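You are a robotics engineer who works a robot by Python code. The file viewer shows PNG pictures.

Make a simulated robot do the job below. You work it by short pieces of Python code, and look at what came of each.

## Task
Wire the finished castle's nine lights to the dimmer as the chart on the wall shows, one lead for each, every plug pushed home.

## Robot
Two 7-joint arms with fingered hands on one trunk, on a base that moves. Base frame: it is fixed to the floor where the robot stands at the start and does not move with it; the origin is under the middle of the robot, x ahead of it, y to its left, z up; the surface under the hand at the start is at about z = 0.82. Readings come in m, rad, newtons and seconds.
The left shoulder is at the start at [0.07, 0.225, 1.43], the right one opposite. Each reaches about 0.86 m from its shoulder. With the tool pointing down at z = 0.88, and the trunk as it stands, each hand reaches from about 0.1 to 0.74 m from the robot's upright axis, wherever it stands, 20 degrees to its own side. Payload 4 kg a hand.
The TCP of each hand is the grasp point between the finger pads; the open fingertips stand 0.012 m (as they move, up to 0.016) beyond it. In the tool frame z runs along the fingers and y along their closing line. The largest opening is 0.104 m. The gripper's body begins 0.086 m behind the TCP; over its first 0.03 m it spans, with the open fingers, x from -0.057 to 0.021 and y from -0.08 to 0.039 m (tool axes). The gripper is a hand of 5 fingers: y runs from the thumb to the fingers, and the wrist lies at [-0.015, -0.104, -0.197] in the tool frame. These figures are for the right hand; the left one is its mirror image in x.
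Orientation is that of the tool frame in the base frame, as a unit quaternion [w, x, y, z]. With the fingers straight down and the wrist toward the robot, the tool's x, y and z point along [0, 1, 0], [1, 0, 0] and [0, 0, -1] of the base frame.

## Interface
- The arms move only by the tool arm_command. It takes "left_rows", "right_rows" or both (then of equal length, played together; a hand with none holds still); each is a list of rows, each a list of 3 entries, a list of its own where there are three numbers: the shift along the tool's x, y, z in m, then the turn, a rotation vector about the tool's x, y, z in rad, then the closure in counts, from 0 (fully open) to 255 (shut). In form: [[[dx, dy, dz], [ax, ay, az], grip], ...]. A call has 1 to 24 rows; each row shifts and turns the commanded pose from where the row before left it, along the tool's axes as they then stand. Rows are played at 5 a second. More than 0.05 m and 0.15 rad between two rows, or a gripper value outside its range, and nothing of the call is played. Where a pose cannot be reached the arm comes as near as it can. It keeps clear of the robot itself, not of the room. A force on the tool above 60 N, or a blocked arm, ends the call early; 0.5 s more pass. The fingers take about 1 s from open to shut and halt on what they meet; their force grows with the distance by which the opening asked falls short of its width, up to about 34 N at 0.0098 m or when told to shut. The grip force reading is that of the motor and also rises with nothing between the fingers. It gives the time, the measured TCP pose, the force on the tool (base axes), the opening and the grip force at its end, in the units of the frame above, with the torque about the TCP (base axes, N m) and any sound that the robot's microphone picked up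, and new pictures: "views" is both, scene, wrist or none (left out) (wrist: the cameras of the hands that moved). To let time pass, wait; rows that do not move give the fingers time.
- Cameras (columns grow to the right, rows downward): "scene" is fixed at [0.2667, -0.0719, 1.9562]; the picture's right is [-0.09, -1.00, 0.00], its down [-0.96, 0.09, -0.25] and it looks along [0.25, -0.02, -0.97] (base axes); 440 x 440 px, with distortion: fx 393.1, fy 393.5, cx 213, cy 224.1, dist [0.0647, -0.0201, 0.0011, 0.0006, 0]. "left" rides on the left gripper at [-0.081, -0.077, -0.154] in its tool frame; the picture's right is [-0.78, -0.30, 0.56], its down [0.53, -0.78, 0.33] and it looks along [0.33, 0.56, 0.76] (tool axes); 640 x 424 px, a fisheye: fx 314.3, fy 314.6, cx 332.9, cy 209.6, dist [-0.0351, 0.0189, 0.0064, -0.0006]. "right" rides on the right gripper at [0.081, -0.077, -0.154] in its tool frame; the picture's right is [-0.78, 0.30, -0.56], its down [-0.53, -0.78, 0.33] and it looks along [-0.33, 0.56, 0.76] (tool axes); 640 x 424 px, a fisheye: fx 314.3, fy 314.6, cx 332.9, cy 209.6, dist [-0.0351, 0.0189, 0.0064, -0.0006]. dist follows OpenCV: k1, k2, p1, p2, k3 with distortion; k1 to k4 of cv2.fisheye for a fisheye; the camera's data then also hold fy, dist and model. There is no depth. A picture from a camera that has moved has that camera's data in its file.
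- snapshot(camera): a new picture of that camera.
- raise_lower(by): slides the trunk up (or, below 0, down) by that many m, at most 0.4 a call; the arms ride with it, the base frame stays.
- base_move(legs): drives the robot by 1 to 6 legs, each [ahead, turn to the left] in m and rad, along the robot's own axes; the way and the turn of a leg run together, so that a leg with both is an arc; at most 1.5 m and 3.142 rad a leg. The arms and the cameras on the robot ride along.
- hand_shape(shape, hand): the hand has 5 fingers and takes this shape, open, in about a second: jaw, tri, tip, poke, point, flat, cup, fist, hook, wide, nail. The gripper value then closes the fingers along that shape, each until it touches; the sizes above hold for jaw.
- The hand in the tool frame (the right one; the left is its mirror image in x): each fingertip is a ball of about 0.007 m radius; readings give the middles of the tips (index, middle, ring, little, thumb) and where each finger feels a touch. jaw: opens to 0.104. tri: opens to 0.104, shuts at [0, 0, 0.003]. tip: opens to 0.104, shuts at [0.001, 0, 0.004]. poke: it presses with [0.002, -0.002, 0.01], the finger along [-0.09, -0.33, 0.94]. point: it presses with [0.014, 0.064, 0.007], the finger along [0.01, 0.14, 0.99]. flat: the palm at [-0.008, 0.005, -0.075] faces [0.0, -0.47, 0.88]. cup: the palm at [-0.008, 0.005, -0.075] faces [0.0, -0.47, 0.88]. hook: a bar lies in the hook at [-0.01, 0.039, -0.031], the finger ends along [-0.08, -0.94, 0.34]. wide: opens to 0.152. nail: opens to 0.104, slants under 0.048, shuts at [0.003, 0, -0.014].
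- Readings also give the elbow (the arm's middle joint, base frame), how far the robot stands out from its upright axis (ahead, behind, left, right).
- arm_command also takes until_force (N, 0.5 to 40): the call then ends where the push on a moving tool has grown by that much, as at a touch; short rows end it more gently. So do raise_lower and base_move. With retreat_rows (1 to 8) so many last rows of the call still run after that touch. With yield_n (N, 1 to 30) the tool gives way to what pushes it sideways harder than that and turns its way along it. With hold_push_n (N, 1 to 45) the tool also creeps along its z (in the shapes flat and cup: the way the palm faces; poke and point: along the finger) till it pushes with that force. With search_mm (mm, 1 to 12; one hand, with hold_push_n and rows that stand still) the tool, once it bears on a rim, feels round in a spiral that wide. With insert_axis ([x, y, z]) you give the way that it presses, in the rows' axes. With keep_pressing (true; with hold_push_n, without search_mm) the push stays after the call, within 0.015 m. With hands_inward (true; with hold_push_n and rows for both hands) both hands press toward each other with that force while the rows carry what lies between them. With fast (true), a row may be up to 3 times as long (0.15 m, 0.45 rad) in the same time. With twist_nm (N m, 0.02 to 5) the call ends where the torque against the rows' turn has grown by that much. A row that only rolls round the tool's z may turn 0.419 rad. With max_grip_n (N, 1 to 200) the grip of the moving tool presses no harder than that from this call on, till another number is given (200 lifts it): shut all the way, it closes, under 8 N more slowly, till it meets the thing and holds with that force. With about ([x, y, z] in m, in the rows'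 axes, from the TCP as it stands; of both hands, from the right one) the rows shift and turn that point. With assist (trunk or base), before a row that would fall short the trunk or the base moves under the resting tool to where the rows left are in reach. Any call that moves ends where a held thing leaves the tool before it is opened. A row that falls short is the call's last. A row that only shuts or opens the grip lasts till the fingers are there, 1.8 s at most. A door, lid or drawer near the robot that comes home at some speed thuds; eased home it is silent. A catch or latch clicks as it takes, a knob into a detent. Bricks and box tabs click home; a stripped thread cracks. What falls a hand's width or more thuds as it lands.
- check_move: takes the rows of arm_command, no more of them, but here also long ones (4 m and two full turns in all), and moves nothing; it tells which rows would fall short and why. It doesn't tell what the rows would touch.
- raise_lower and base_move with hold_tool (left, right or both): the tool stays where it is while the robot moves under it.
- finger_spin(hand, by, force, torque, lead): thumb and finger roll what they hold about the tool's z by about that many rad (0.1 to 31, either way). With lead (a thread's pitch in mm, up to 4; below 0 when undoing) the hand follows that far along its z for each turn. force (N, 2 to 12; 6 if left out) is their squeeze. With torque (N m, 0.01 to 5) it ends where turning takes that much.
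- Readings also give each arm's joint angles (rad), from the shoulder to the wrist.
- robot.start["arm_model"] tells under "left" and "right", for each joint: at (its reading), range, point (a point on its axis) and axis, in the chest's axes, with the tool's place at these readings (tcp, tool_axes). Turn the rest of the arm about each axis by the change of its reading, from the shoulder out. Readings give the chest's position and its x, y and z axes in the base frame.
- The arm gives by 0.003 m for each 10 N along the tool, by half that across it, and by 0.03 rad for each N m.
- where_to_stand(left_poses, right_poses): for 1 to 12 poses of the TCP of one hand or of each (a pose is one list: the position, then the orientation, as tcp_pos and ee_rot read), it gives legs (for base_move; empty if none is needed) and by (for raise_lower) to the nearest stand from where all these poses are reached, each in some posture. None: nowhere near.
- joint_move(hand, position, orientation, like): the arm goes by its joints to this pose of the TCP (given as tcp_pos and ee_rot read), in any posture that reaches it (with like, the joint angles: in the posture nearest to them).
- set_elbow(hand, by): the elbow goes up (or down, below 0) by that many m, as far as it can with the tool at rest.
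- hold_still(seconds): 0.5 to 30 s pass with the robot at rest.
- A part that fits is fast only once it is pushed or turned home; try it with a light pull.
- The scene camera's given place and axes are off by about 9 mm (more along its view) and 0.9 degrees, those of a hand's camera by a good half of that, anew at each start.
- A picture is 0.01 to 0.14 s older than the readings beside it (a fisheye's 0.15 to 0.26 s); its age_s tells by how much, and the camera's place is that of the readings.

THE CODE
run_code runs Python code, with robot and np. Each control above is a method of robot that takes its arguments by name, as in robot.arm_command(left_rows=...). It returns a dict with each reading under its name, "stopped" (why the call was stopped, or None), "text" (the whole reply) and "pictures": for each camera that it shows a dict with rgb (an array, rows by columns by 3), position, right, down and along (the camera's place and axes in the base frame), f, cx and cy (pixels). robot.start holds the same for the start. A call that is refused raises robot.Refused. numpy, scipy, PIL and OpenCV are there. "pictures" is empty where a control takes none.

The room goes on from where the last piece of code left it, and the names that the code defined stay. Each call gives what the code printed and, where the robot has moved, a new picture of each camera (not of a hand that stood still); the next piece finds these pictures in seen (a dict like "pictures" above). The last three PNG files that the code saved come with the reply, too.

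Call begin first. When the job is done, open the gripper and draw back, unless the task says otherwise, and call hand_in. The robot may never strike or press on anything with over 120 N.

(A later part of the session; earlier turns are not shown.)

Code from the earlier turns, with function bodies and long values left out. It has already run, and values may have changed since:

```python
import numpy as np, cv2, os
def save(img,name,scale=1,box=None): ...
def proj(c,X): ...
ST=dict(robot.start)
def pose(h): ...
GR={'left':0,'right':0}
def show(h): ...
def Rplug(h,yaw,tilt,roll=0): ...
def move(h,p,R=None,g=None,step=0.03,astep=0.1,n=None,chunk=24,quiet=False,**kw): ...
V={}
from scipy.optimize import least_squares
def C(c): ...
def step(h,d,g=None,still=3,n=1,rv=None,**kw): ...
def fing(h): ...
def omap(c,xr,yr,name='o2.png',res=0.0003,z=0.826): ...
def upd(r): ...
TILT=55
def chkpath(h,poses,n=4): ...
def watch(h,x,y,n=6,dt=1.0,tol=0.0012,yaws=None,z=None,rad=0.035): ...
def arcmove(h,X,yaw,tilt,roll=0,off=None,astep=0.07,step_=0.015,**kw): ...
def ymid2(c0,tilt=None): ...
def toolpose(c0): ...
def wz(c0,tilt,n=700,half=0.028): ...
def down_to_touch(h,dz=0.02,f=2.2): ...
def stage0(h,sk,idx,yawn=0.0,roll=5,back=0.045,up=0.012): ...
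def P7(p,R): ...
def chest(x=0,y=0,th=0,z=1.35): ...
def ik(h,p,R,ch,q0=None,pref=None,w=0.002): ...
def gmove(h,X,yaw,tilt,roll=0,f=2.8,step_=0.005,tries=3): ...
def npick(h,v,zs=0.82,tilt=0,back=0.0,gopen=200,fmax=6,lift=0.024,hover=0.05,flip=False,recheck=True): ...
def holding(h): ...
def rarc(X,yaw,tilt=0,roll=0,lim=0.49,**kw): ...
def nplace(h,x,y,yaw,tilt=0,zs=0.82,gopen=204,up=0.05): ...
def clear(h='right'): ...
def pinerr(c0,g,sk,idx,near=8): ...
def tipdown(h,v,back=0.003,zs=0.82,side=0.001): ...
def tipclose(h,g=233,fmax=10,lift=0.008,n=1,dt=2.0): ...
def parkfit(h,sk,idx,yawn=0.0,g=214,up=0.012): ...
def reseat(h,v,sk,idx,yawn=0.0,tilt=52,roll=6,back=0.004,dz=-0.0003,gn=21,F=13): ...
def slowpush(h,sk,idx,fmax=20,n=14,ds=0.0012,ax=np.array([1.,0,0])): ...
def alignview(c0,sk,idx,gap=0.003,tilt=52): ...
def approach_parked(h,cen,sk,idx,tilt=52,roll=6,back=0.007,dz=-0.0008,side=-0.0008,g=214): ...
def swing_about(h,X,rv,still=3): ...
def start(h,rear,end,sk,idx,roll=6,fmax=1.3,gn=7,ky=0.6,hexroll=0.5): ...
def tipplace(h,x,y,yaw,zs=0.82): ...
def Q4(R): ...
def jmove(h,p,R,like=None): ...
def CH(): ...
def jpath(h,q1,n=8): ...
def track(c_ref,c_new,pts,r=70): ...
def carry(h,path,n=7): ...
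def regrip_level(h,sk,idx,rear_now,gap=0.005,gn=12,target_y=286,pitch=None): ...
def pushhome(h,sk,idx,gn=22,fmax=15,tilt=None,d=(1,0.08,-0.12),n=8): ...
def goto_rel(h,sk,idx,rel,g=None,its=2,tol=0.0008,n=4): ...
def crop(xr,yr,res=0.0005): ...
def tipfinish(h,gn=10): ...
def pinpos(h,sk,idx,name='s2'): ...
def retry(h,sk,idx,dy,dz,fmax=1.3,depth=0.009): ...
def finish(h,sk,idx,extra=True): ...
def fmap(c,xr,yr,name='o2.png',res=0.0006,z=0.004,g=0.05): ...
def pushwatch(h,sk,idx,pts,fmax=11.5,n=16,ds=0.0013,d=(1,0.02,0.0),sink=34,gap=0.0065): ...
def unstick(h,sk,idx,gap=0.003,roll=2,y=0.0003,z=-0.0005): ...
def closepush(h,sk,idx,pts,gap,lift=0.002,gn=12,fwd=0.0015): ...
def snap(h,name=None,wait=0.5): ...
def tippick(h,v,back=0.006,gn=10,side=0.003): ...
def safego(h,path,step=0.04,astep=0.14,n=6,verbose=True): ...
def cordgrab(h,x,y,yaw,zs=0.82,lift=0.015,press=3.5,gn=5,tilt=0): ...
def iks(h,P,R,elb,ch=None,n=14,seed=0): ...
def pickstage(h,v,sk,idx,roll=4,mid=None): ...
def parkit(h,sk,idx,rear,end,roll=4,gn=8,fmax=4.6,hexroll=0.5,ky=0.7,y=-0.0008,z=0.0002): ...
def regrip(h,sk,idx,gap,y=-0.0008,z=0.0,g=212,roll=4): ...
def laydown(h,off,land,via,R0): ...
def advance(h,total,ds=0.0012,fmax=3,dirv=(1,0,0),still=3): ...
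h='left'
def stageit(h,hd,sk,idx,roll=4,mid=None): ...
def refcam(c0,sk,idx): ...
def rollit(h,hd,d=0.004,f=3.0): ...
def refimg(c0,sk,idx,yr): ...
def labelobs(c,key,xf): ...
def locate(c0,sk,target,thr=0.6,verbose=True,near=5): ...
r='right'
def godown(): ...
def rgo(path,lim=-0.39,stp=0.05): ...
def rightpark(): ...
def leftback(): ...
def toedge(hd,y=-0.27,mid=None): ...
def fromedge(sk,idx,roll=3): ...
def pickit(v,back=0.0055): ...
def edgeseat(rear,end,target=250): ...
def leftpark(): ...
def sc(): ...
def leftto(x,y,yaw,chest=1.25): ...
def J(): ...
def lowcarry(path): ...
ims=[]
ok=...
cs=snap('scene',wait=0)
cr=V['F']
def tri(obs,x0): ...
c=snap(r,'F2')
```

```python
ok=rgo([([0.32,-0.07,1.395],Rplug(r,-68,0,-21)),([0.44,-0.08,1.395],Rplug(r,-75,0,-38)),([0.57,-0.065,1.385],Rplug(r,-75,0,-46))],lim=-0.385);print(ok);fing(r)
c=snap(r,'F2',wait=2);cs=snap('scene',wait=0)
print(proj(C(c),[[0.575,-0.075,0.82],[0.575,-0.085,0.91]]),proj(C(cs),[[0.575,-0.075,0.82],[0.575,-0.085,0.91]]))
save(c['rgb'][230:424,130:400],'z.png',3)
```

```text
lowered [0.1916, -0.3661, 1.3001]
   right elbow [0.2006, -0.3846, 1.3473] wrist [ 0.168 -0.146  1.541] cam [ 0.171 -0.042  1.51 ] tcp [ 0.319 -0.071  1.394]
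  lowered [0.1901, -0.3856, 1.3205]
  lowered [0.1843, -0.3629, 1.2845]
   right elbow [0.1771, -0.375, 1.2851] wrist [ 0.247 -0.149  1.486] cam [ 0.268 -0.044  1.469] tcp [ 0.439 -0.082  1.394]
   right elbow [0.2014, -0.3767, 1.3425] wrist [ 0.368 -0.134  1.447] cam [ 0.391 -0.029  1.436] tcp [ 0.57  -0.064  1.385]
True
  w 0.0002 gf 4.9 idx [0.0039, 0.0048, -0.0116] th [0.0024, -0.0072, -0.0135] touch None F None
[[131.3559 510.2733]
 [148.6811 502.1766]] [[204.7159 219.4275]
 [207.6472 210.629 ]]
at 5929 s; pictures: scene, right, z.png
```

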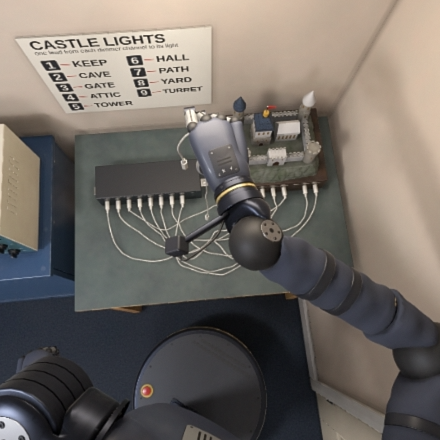

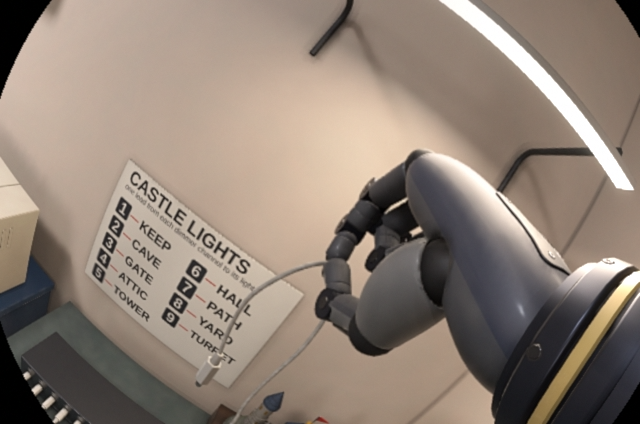

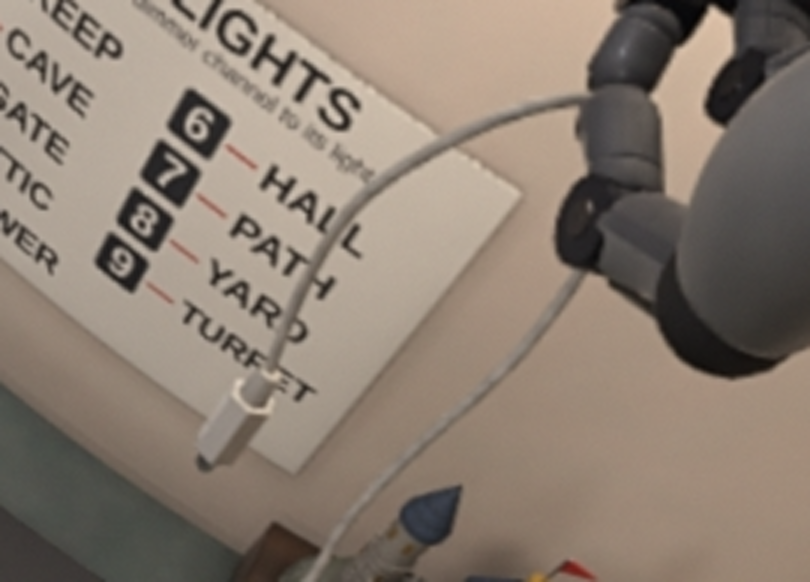

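```python
ims=[]
def sv():
    cs=snap('scene',wait=0.7);ims.append(cv2.resize(cs['rgb'][180:270,160:250],(360,360),interpolation=cv2.INTER_CUBIC))
R=Rplug(r,-75,0,-44)
rgo([([0.585,-0.055,1.335],R)]);sv()
rgo([([0.582,-0.055,1.31],R)]);sv()
rgo([([0.565,-0.055,1.29],R)]);sv()
rgo([([0.54,-0.055,1.268],Rplug(r,-75,0,-40))]);sv()
save(np.hstack(ims),'n.png')
```

```text
right elbow [0.2105, -0.3819, 1.3853] wrist [ 0.383 -0.123  1.406] cam [ 0.406 -0.018  1.394] tcp [ 0.583 -0.054  1.336]
   right elbow [0.2064, -0.3799, 1.3637] wrist [ 0.384 -0.125  1.381] cam [ 0.407 -0.02   1.368] tcp [ 0.585 -0.056  1.311]
   right elbow [0.2006, -0.3889, 1.3437] wrist [ 0.363 -0.124  1.358] cam [ 0.385 -0.018  1.346] tcp [ 0.563 -0.054  1.288]
  lowered [0.1819, -0.3812, 1.3084]
   right elbow [0.1819, -0.3812, 1.3084] wrist [ 0.345 -0.122  1.352] cam [ 0.367 -0.017  1.336] tcp [ 0.54  -0.055  1.268]
at 5941 s; pictures: scene, right, n.png
```

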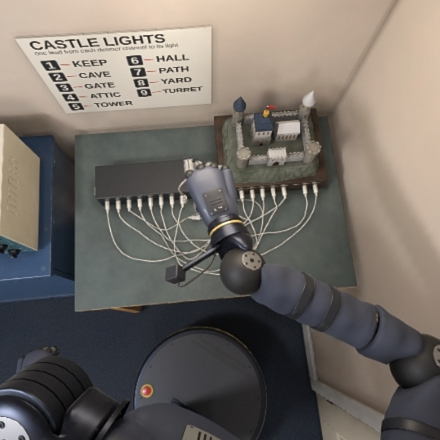

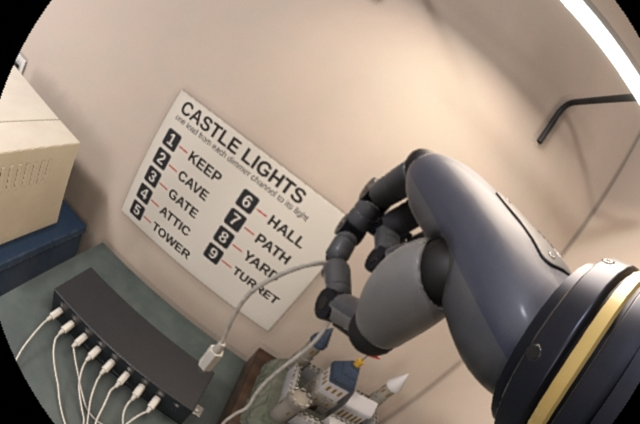

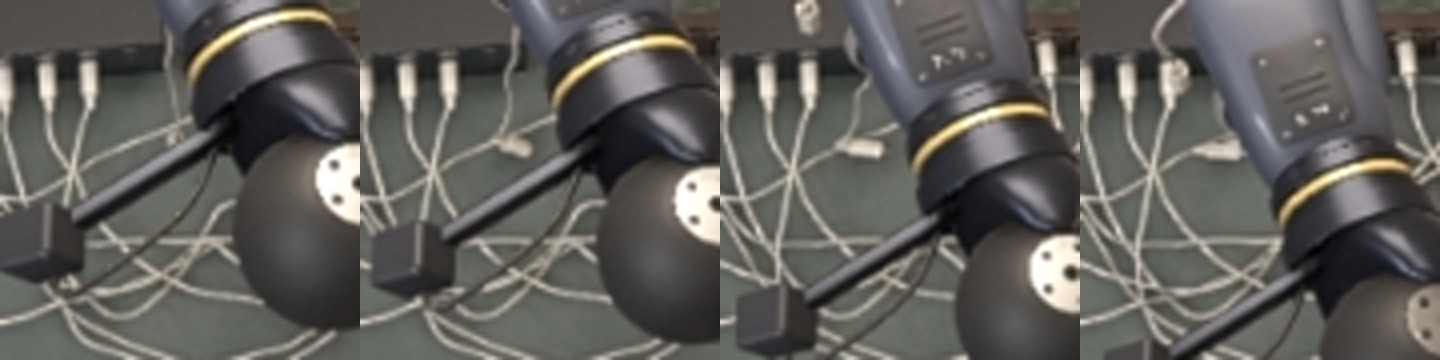

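```python
ims=[]
rgo([([0.55,-0.07,1.298],Rplug(r,-75,0,-42))]);sv()
rgo([([0.52,-0.075,1.292],Rplug(r,-75,0,-40))]);sv()
rgo([([0.48,-0.075,1.28],Rplug(r,-75,0,-35))]);sv()
save(np.hstack(ims),'n.png')
```

```text
lowered [0.1735, -0.3782, 1.2862]
   right elbow [0.1735, -0.3782, 1.2862] wrist [ 0.353 -0.14   1.376] cam [ 0.375 -0.035  1.362] tcp [ 0.55  -0.071  1.298]
   right elbow [0.1612, -0.3899, 1.274] wrist [ 0.322 -0.142  1.376] cam [ 0.344 -0.037  1.36 ] tcp [ 0.518 -0.075  1.293]
  lowered [0.1428, -0.3702, 1.2376]
   right elbow [0.1428, -0.3702, 1.2376] wrist [ 0.294 -0.14   1.382] cam [ 0.314 -0.036  1.362] tcp [ 0.481 -0.075  1.28 ]
at 5950 s; pictures: scene, right, n.png
```

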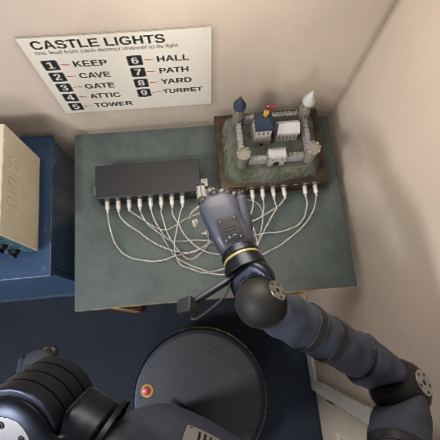

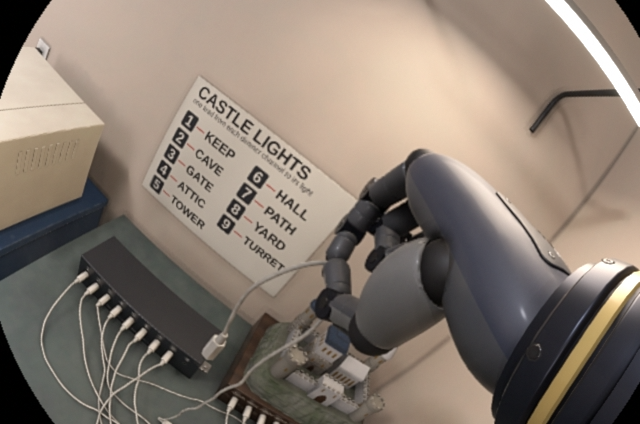

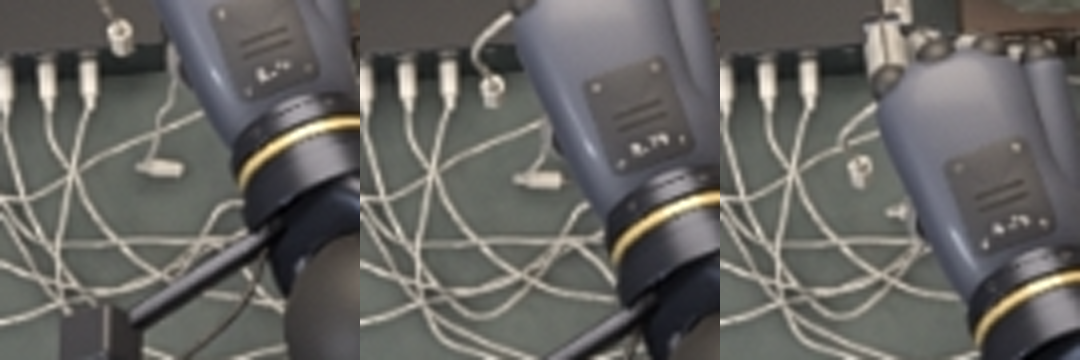

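```python
ims=[]
rgo([([0.53,-0.065,1.335],Rplug(r,-75,0,-40)),([0.588,-0.068,1.345],Rplug(r,-75,0,-44))]);upd(robot.hold_still(seconds=2));sv()
rgo([([0.588,-0.068,1.318],Rplug(r,-75,0,-44))]);sv()
move(r,[0.545,-0.078,1.298],Rplug(r,-75,0,-42),step=0.012,quiet=True);sv();clear(r)
save(np.hstack(ims),'n.png')
```

```text
right elbow [0.1778, -0.3607, 1.2775] wrist [ 0.332 -0.13   1.419] cam [ 0.355 -0.025  1.404] tcp [ 0.528 -0.065  1.336]
   right elbow [0.2048, -0.3803, 1.3432] wrist [ 0.387 -0.137  1.415] cam [ 0.409 -0.031  1.403] tcp [ 0.587 -0.068  1.346]
   right elbow [0.2002, -0.3797, 1.3376] wrist [ 0.388 -0.137  1.387] cam [ 0.41  -0.032  1.375] tcp [ 0.588 -0.068  1.318]
   right elbow [0.1816, -0.4056, 1.3275] wrist [ 0.347 -0.146  1.375] cam [ 0.37  -0.041  1.361] tcp [ 0.546 -0.078  1.298]
at 5965 s; pictures: scene, right, n.png
```

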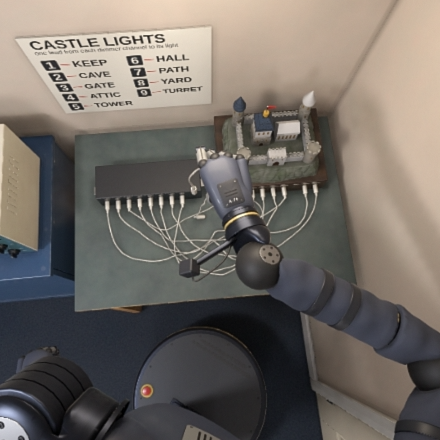

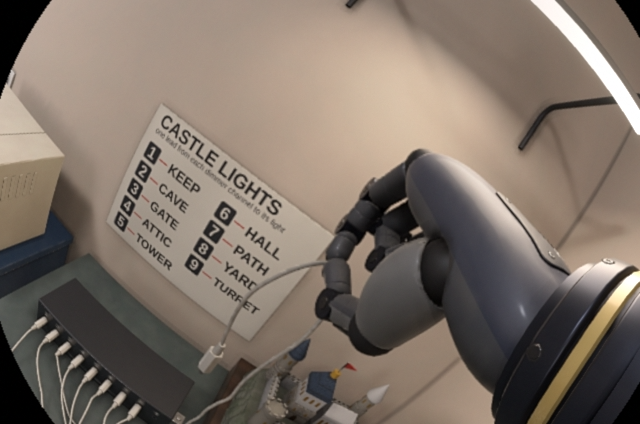

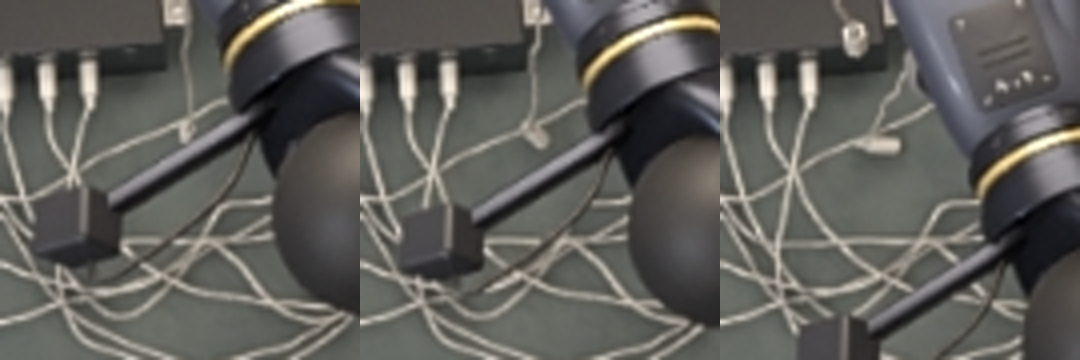

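```python
upd(robot.set_elbow(hand='right',by=-0.06));clear(r)
ims=[]
ok=rgo([([0.50,-0.065,1.28],Rplug(r,-75,0,-36)),([0.45,-0.07,1.235],Rplug(r,-75,0,-27))],lim=-0.385);sv()
ok=ok and rgo([([0.40,-0.11,1.17],Rplug(r,-75,0,-14))],lim=-0.385);sv()
ok=ok and rgo([([0.395,-0.22,1.07],Rplug(r,-85,0,-3))],lim=-0.385);sv()
save(np.hstack(ims),'n.png');print(ok)
```

```text
right elbow [0.1664, -0.3748, 1.2643] wrist [ 0.348 -0.146  1.376] cam [ 0.37  -0.041  1.362] tcp [ 0.546 -0.078  1.298]
   right elbow [0.1575, -0.3701, 1.2569] wrist [ 0.313 -0.131  1.38 ] cam [ 0.334 -0.026  1.361] tcp [ 0.502 -0.064  1.281]
   right elbow [0.1413, -0.3826, 1.2468] wrist [ 0.279 -0.132  1.366] cam [ 0.296 -0.028  1.34 ] tcp [ 0.451 -0.071  1.237]
  lowered [0.1094, -0.3739, 1.204]
  lowered [0.0689, -0.3378, 1.1656]
   right elbow [0.0689, -0.3378, 1.1656] wrist [ 0.26  -0.163  1.335] cam [ 0.27  -0.061  1.3  ] tcp [ 0.399 -0.109  1.169]
   right elbow [0.022, -0.378, 1.1628] wrist [ 0.283 -0.246  1.262] cam [ 0.303 -0.147  1.221] tcp [ 0.394 -0.219  1.07 ]
True
at 5985 s; pictures: scene, right, n.png
```

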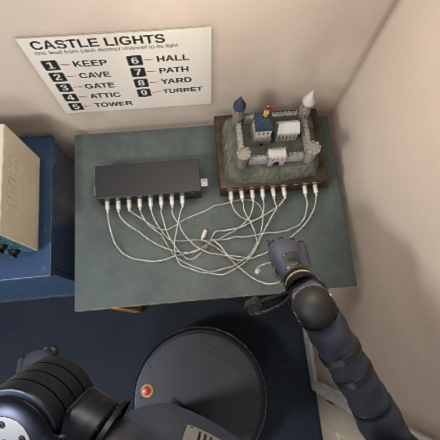

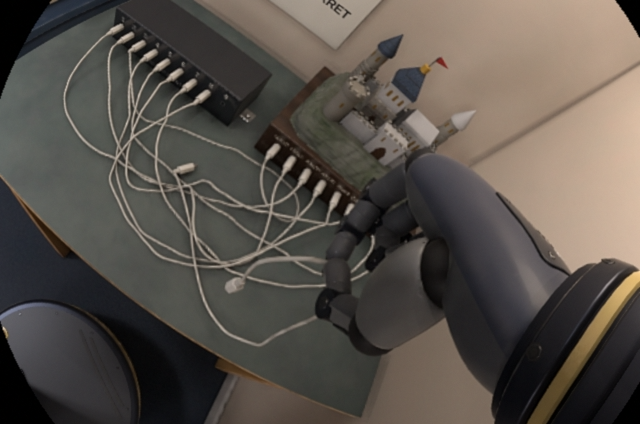

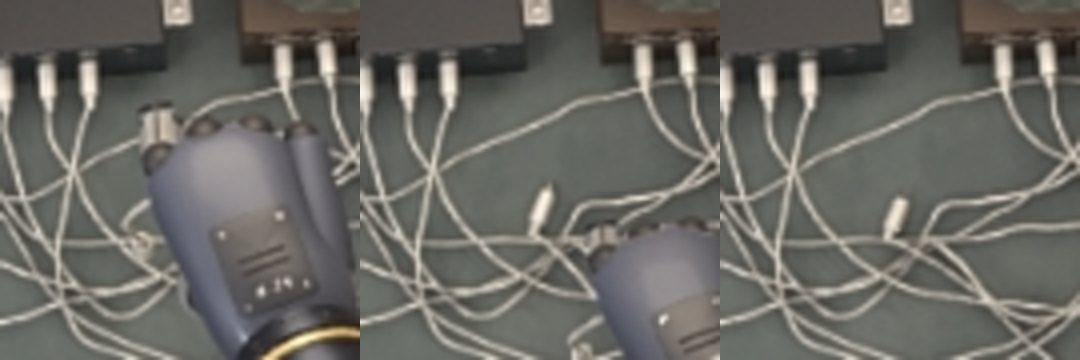

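```python
ok=rgo([([0.41,-0.29,1.02],Rplug(r,-100,0,0)),([0.425,-0.36,0.985],Rplug(r,-120,0,0))],lim=-0.385);print(ok)
c=snap(r,'F2',wait=1.5);cs=snap('scene',wait=0);J()
save(cv2.resize(cs['rgb'][180:320,180:360],(900,700),interpolation=cv2.INTER_CUBIC),'n.png')
```

```text
right elbow [0.0101, -0.3722, 1.1589] wrist [ 0.305 -0.285  1.217] cam [ 0.348 -0.195  1.175] tcp [ 0.41  -0.288  1.02 ]
   right elbow [0.0193, -0.3557, 1.1504] wrist [ 0.327 -0.32   1.183] cam [ 0.399 -0.251  1.14 ] tcp [ 0.425 -0.359  0.986]
True
   [-1.154, -0.155, 0.571, 1.735, 1.642, -0.236, -1.185] [-0.074  0.278  1.293]
at 5996 s; pictures: scene, right, n.png
```

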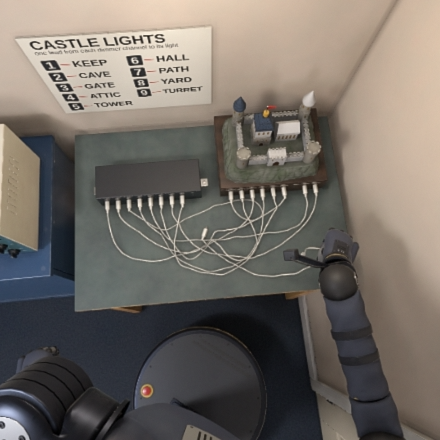

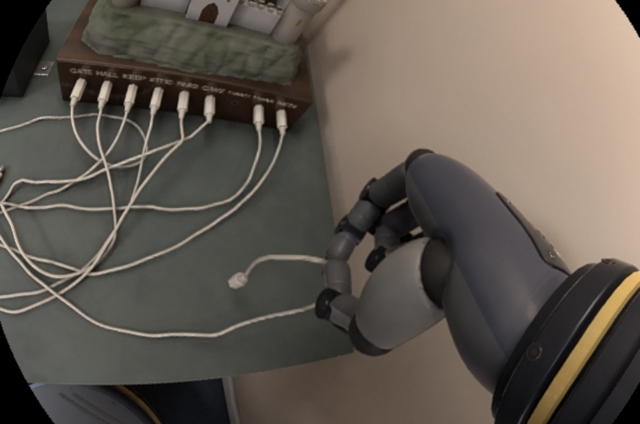

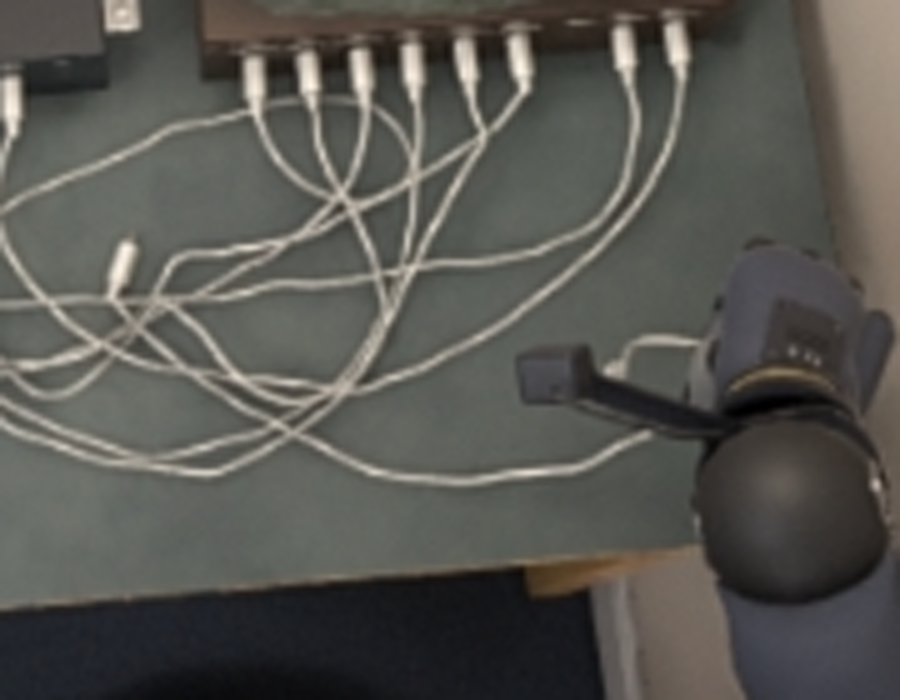

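```python
ims=[]
def rv_():
    c=snap(r,'F2',wait=0.7);ims.append(c['rgb'][100:424,60:420])
R=Rplug(r,-128,0,0)
ok=rgo([([0.445,-0.375,0.96],R)],lim=-0.385);rv_()
ok=ok and rgo([([0.415,-0.385,0.938],R)],lim=-0.385);rv_()
ok=ok and rgo([([0.395,-0.39,0.905],R)],lim=-0.385);rv_()
save(np.hstack(ims),'n.png');omap(V['F2'],(0.32,0.56),(-0.48,-0.2),res=0.0004);None
```

```text
right elbow [0.0443, -0.3422, 1.1558] wrist [ 0.355 -0.325  1.158] cam [ 0.436 -0.266  1.115] tcp [ 0.446 -0.376  0.961]
   right elbow [0.0134, -0.3478, 1.1443] wrist [ 0.323 -0.332  1.134] cam [ 0.404 -0.273  1.091] tcp [ 0.414 -0.384  0.936]
   right elbow [-0.0046, -0.3497, 1.1424] wrist [ 0.303 -0.337  1.103] cam [ 0.383 -0.278  1.059] tcp [ 0.394 -0.39   0.906]
at 6006 s; pictures: scene, right, n.png, o2.png
```

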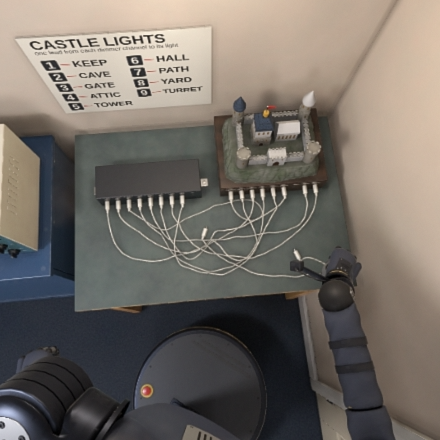

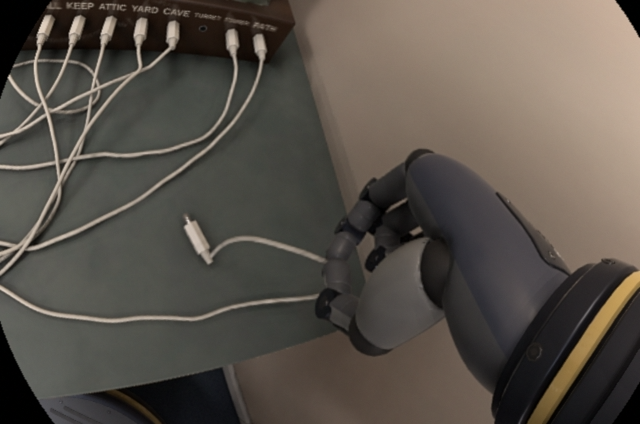

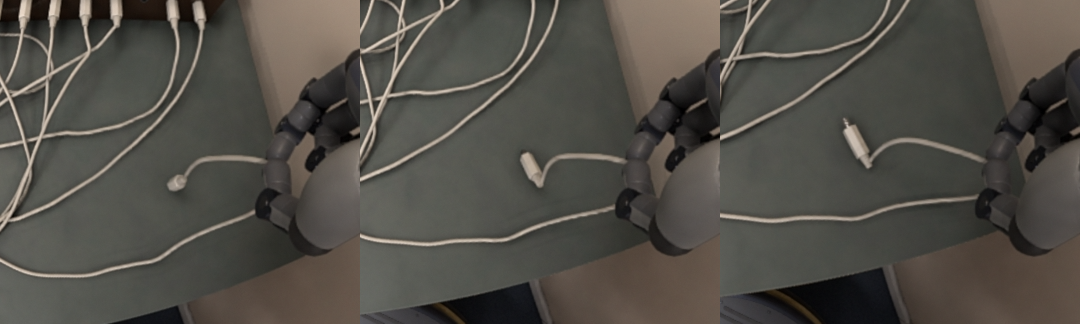

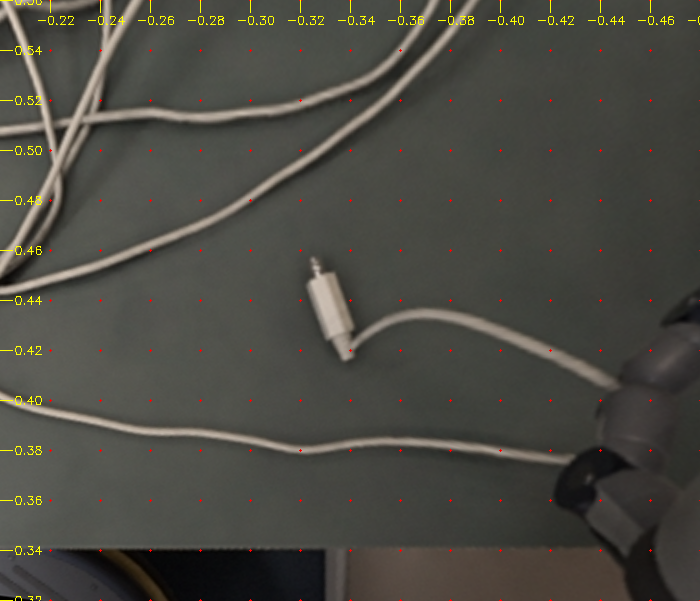

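```python
ims=[]
ok=rgo([([0.395,-0.395,0.87],Rplug(r,-138,0,0))],lim=-0.385);rv_()
gmove(r,[0.395,-0.395,0.848],-142,0,f=2.5);rv_();clear(r)
step(r,[0,0,0],g=214,still=4);rv_()
move(r,pose(r)[0]+[-0.01,0.015,0.08],step=0.012,quiet=True);rv_();clear(r)
save(np.hstack(ims),'n.png');omap(V['F2'],(0.32,0.56),(-0.48,-0.2),res=0.0004);None
```

```text
right elbow [0.0096, -0.3251, 1.1357] wrist [ 0.315 -0.328  1.067] cam [ 0.404 -0.284  1.024] tcp [ 0.396 -0.396  0.87 ]
   right elbow [0.0287, -0.3106, 1.1359] wrist [ 0.319 -0.324  1.03 ] cam [ 0.412 -0.286  0.988] tcp [ 0.395 -0.396  0.833]
   right elbow [-0.0015, -0.3175, 1.1323] wrist [ 0.308 -0.309  1.11 ] cam [ 0.4   -0.271  1.067] tcp [ 0.384 -0.38   0.913]
at 6021 s; pictures: scene, right, n.png, o2.png
```

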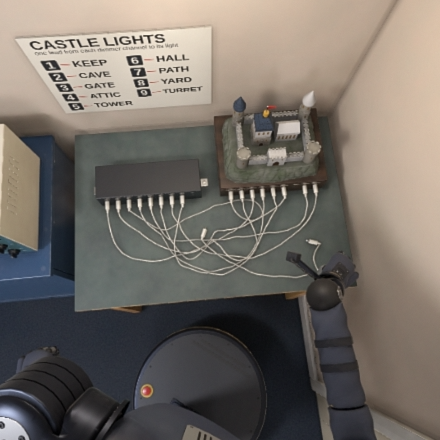

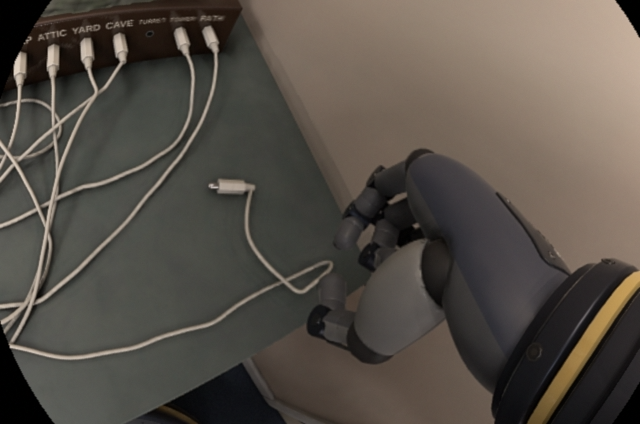

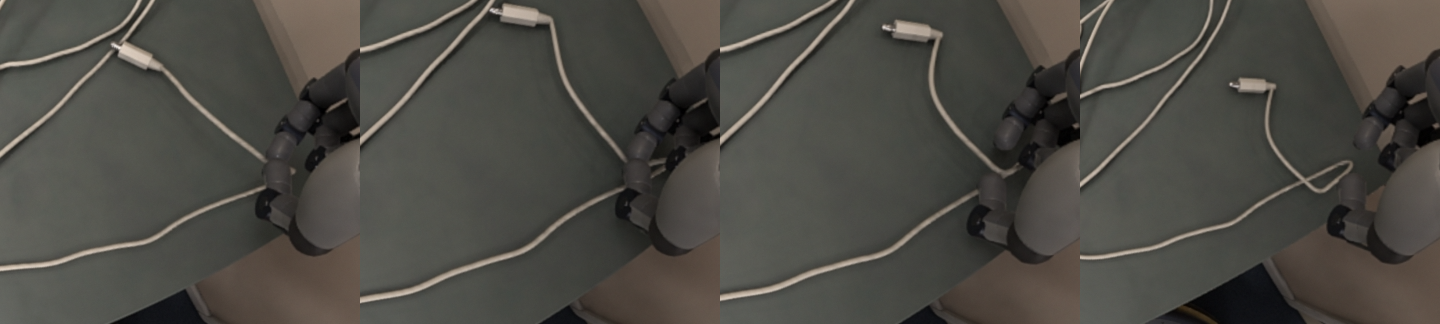

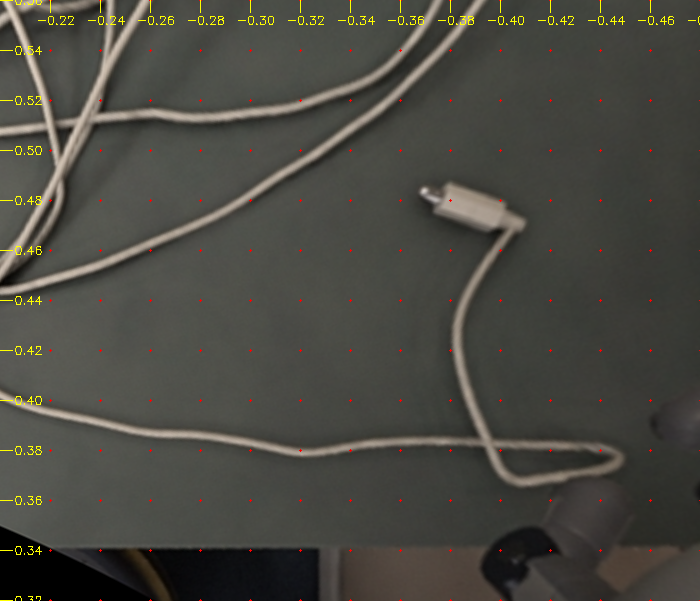

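```python
ok=rgo([([0.46,-0.37,0.90],Rplug(r,-115,0,0))],lim=-0.385)
c,d,okk=watch(r,0.477,-0.39,n=3,yaws=range(40,111,4));print(d,okk)
for yw in (-150,-165,-180):
    print(yw,chkpath(r,[([0.45,-0.36,0.85],Rplug(r,yw,0,0))],n=8)[:200])
print(ST['right_joint angles']);omap(c,(0.32,0.56),(-0.48,-0.2),res=0.0004);None
```

```text
   right elbow [0.0512, -0.3451, 1.1604] wrist [ 0.357 -0.339  1.098] cam [ 0.422 -0.263  1.055] tcp [ 0.46  -0.369  0.902]
  t 6027 match 0.87 0.4725 -0.3740 76
  t 6029 match 0.87 0.4725 -0.3720 76
  t 6030 match 0.86 0.4715 -0.3710 76
(0.862019419670105, np.float64(0.4715000000000001), np.float64(-0.371), 76) False
-150 every row is in reach
right fingertips at the last pose, as now bent (base frame): [[0.46, -0.373, 0.863], [0.44, -0.362, 0.898], [0.425, -0.367, 0.905], [0.414, -0.372, 0.912], [0.443, -0.345, 0.865]
-165 every row is in reach
right fingertips at the last pose, as now bent (base frame): [[0.457, -0.375, 0.863], [0.44, -0.36, 0.898], [0.424, -0.36, 0.905], [0.412, -0.362, 0.912], [0.447, -0.344, 0.865]]
-180 right hand would fall short: row 8 (row 8: the arm would meet the robot's body; short by 0.005 m and 0.105 rad; the last pose is in reach with the trunk moved by -0.1 m; with assist the robot looks fo
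[0.508, 0.12, -0.819, 1.127, 0.077, -0.864, 0.637]
at 6032 s; pictures: scene, right, o2.png
```

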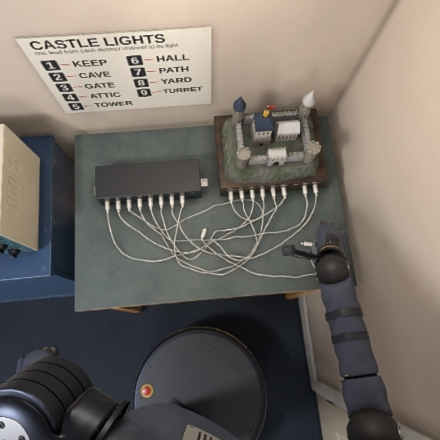

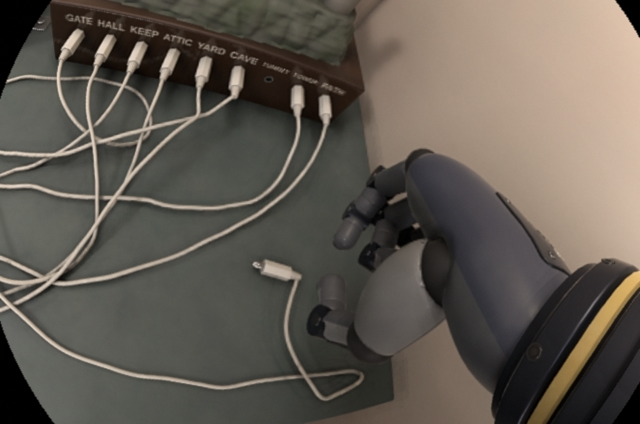

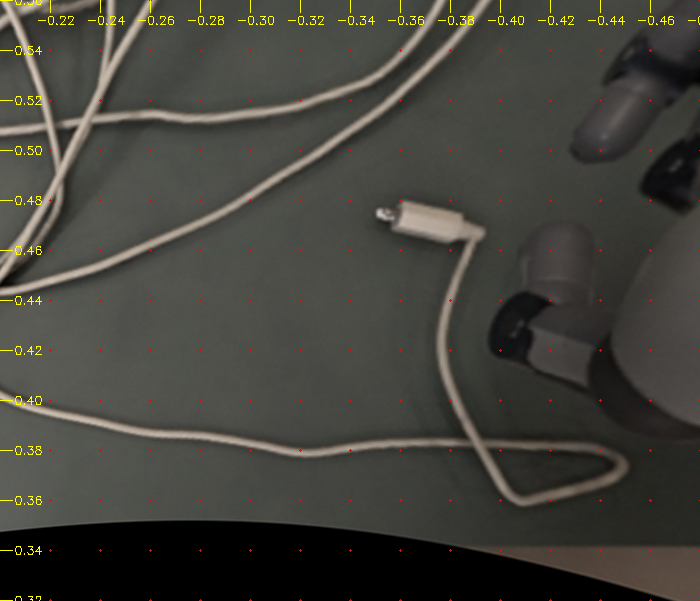

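```python
c,d,okk=watch(r,d[1],d[2],n=8,dt=1.5,yaws=range(40,131,4));print(d,okk);omap(c,(0.32,0.56),(-0.48,-0.2),res=0.0004)
if okk:
    v=np.array([d[1],d[2],0.8265,np.radians(d[3])])
    print(npick(r,v,flip=True,back=-0.002,hover=0.045));clear(r)
```

```text
t 6035 match 0.87 0.4680 -0.3665 80
  t 6037 match 0.86 0.4665 -0.3645 84
  t 6039 match 0.87 0.4655 -0.3640 84
(0.870892345905304, np.float64(0.4655000000000001), np.float64(-0.364), 84) True
  recheck [ 0.8474  0.466  -0.362  90.    ]
  p [ 0.4671 -0.3621  0.8133] F [-0.04, -0.1, 1.77] T [-0.01, -0.04, -0.01] w 0.022 gf 0.0 
  touch [[0.0066, 0.0142, -0.0056], None, None, None, None]
  tips [ 0.4852 -0.3594  0.8266] [ 0.4473 -0.3599  0.8284] out [0.645, 0.298, 0.466, 0.308]
  p [ 0.4663 -0.3621  0.8134] F [0.84, -0.29, 3.18] T [0.01, -0.01, -0.02] w 0.0002 gf 5.7 
  p [ 0.4655 -0.3629  0.8349] F [-0.14, -0.31, -0.04] T [0.0, -0.02, 0.01] w 0.0002 gf 5.9 
  w 0.0002 gf 5.9 idx [0.0041, 0.004, -0.0141] th [0.0021, -0.0071, -0.0142] touch None F [-0.14, -0.31, -0.04]
False
   right elbow [0.0902, -0.3492, 1.1845] wrist [ 0.361 -0.377  1.032] cam [ 0.389 -0.282  0.989] tcp [ 0.466 -0.363  0.835]
at 6053 s; pictures: scene, right, o2.png, n.png
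```

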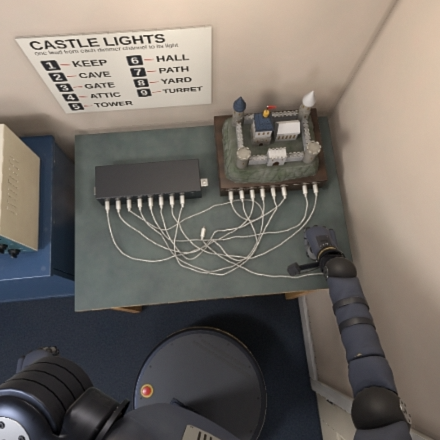

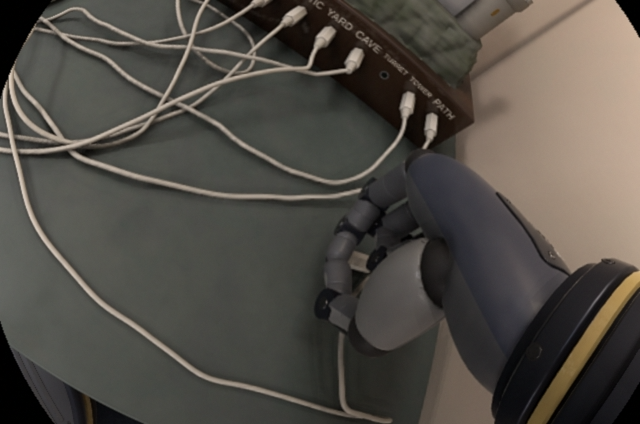

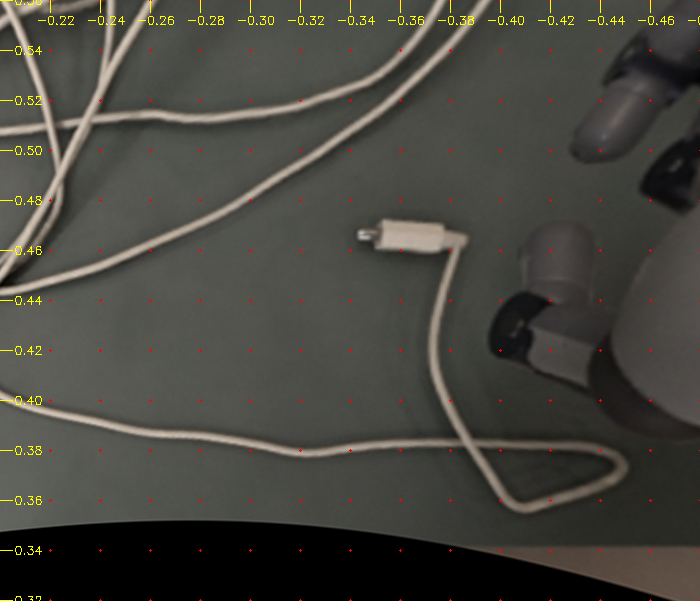

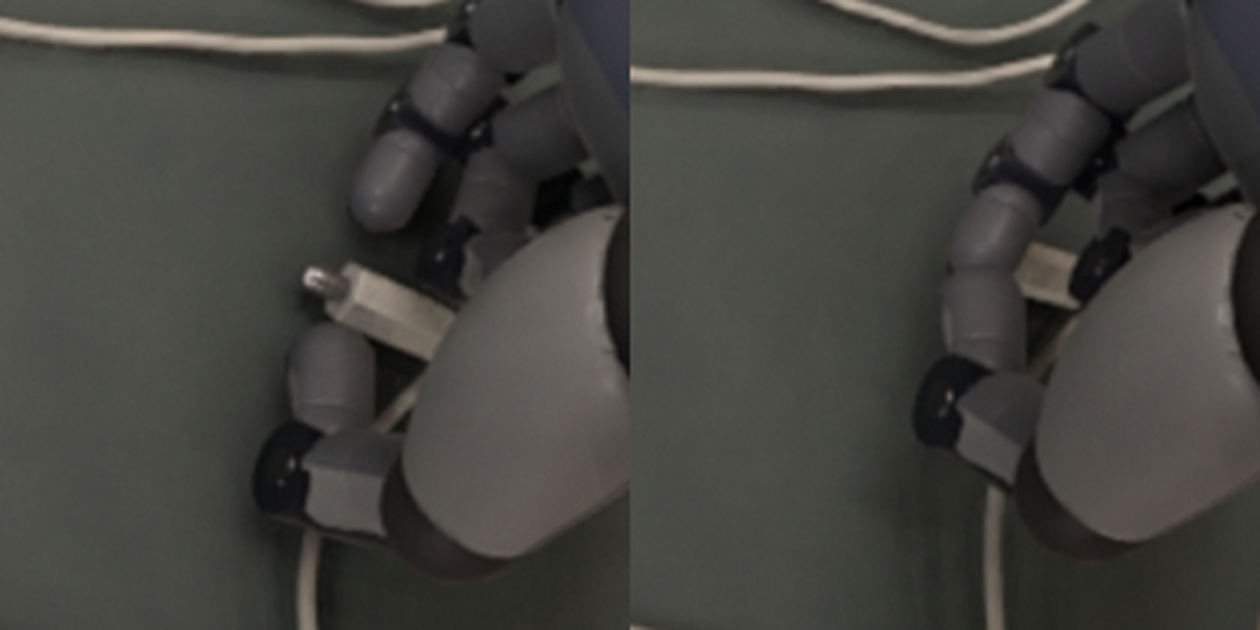

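```python
ims=[snap(r,wait=0)['rgb'][170:424,220:450]]
arcmove(r,[0.466,-0.352,0.845],-115,0,astep=0.08);ims.append(snap(r,'F2')['rgb'][170:424,220:450]);clear(r);fing(r)
save(np.hstack(ims),'n.png',2)
```

```text
right elbow [0.0844, -0.3073, 1.1622] wrist [ 0.367 -0.323  1.029] cam [ 0.432 -0.247  0.986] tcp [ 0.467 -0.353  0.832]
  w 0.0002 gf 6.7 idx [0.0041, 0.004, -0.0141] th [0.0021, -0.0071, -0.0142] touch None F [-0.44, 0.07, -0.09]
at 6059 s; pictures: scene, right, n.png
```

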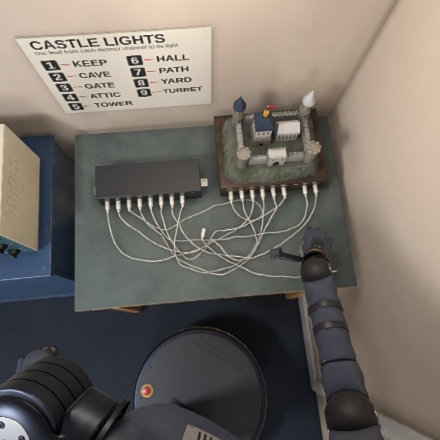

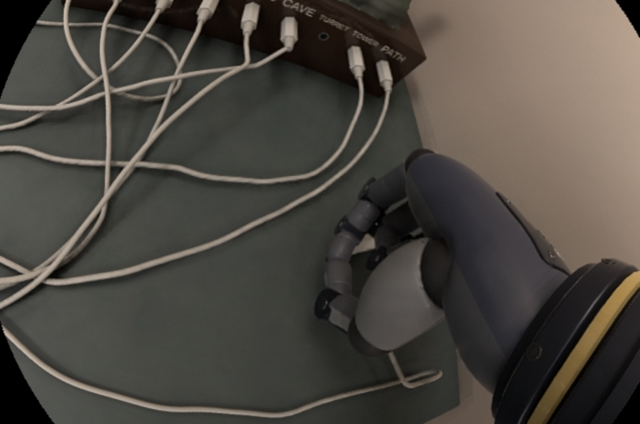

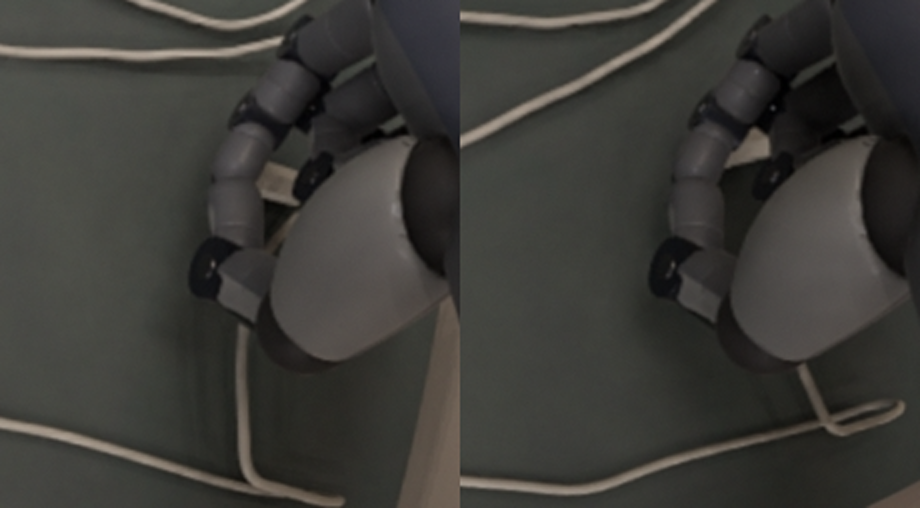

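```python
c=V['F2'];print(proj(C(c),[[0.466,-0.375,0.8265],[0.475,-0.385,0.8265],[0.48,-0.40,0.8265],[0.466,-0.352,0.845]]))
move(r,pose(r)[0]+[-0.02,0.0,0.012],step=0.006,quiet=True);c=snap(r,'F2');omap(c,(0.32,0.56),(-0.48,-0.2),res=0.0004);None
```

```text
[[351.5278 269.6696]
 [362.0397 257.2624]
 [377.5586 251.5932]
 [338.8944 261.9739]]
at 6064 s; pictures: scene, right, o2.png
```

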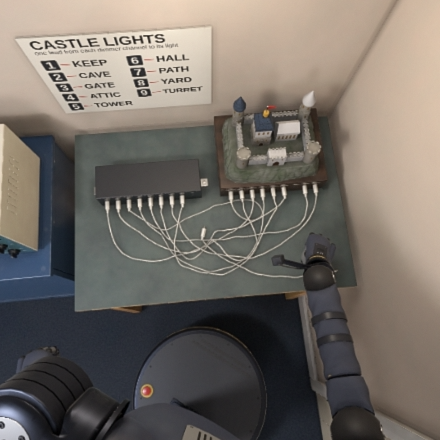

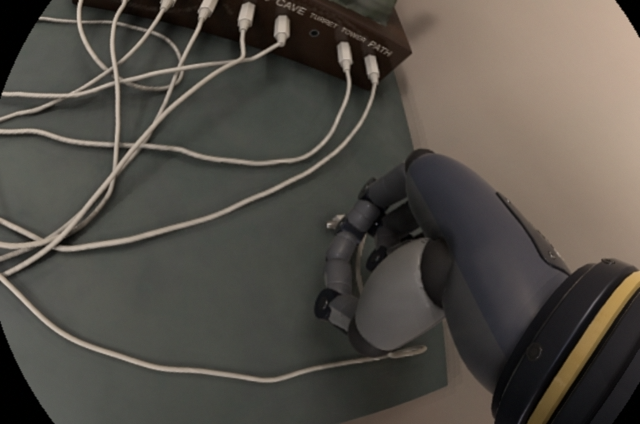

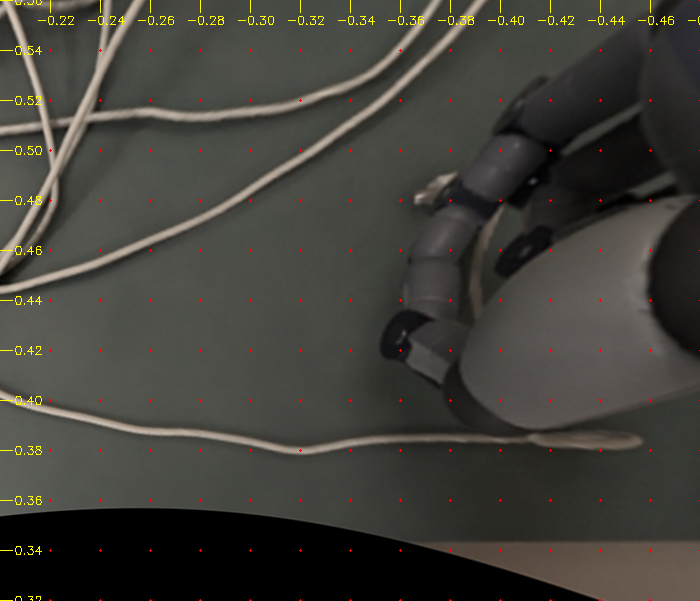

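```python
GR[r]=200
ok=rgo([([0.42,-0.335,0.91],Rplug(r,-105,0,0))],lim=-0.385)
c=snap(r,'F2');omap(c,(0.32,0.56),(-0.48,-0.2),res=0.0004,name='z.png')
ok=ok and rgo([([0.36,-0.31,0.95],Rplug(r,-95,0,0)),([0.26,-0.30,0.97],Rplug(r,-100,0,0)),([0.20,-0.32,0.94],Rplug(r,-105,0,0))],lim=-0.385);print(ok)
upd(robot.raise_lower(by=1.432-ST['chest position'][2]))
ok=ok and leftback()
ok=ok and safego(h,[([0.44,-0.09,1.0],Rplug(h,25,25,0))])
d_=ST['chest position'][2]-1.25
ok=ok and safego(h,[([0.47,-0.1,0.945+d_],Rplug(h,0,TILT,0))])
if ok:
    upd(robot.raise_lower(by=-d_));clear(h);clear(r);J()
    c=snap(h,'N1');omap(c,(0.44,0.66),(-0.2,0.02))
print(ok)
```

```text
right elbow [0.0095, -0.3566, 1.1497] wrist [ 0.316 -0.324  1.107] cam [ 0.366 -0.238  1.064] tcp [ 0.42  -0.335  0.91 ]
  lowered [-0.0535, -0.2959, 1.1174]
   right elbow [-0.0535, -0.2959, 1.1174] wrist [ 0.255 -0.317  1.146] cam [ 0.29  -0.224  1.103] tcp [ 0.36  -0.311  0.949]
   right elbow [-0.152, -0.2846, 1.1287] wrist [ 0.153 -0.296  1.168] cam [ 0.197 -0.206  1.126] tcp [ 0.258 -0.299  0.972]
   right elbow [-0.2154, -0.2781, 1.1472] wrist [ 0.096 -0.308  1.138] cam [ 0.147 -0.223  1.095] tcp [ 0.201 -0.32   0.941]
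True
   left elbow [0.1092, 0.2964, 1.154] wrist [0.336 0.086 1.157] cam [ 0.312 -0.011  1.114] tcp [0.42 0.02 0.96]
   left elbow [0.2085, 0.2501, 1.1238] wrist [ 0.334 -0.025  1.185] cam [ 0.283 -0.078  1.105] tcp [ 0.441 -0.09   1.   ]
   left elbow [0.2767, 0.2916, 1.1495] wrist [0.318 0.003 1.253] cam [ 0.298 -0.024  1.15 ] tcp [ 0.471 -0.1    1.128]
   left elbow [0.2768, 0.2973, 0.9755] wrist [0.315 0.004 1.071] cam [ 0.296 -0.023  0.968] tcp [ 0.469 -0.1    0.946]
   right elbow [-0.2095, -0.2794, 0.9558] wrist [ 0.096 -0.308  0.946] cam [ 0.147 -0.222  0.903] tcp [ 0.201 -0.32   0.749]
   [-0.105, 0.6, -0.541, 2.423, -0.25, -1.108, -0.403] [0.277 0.297 0.976]
True
at 6096 s; pictures: scene, right, left, z.png, o2.png
```

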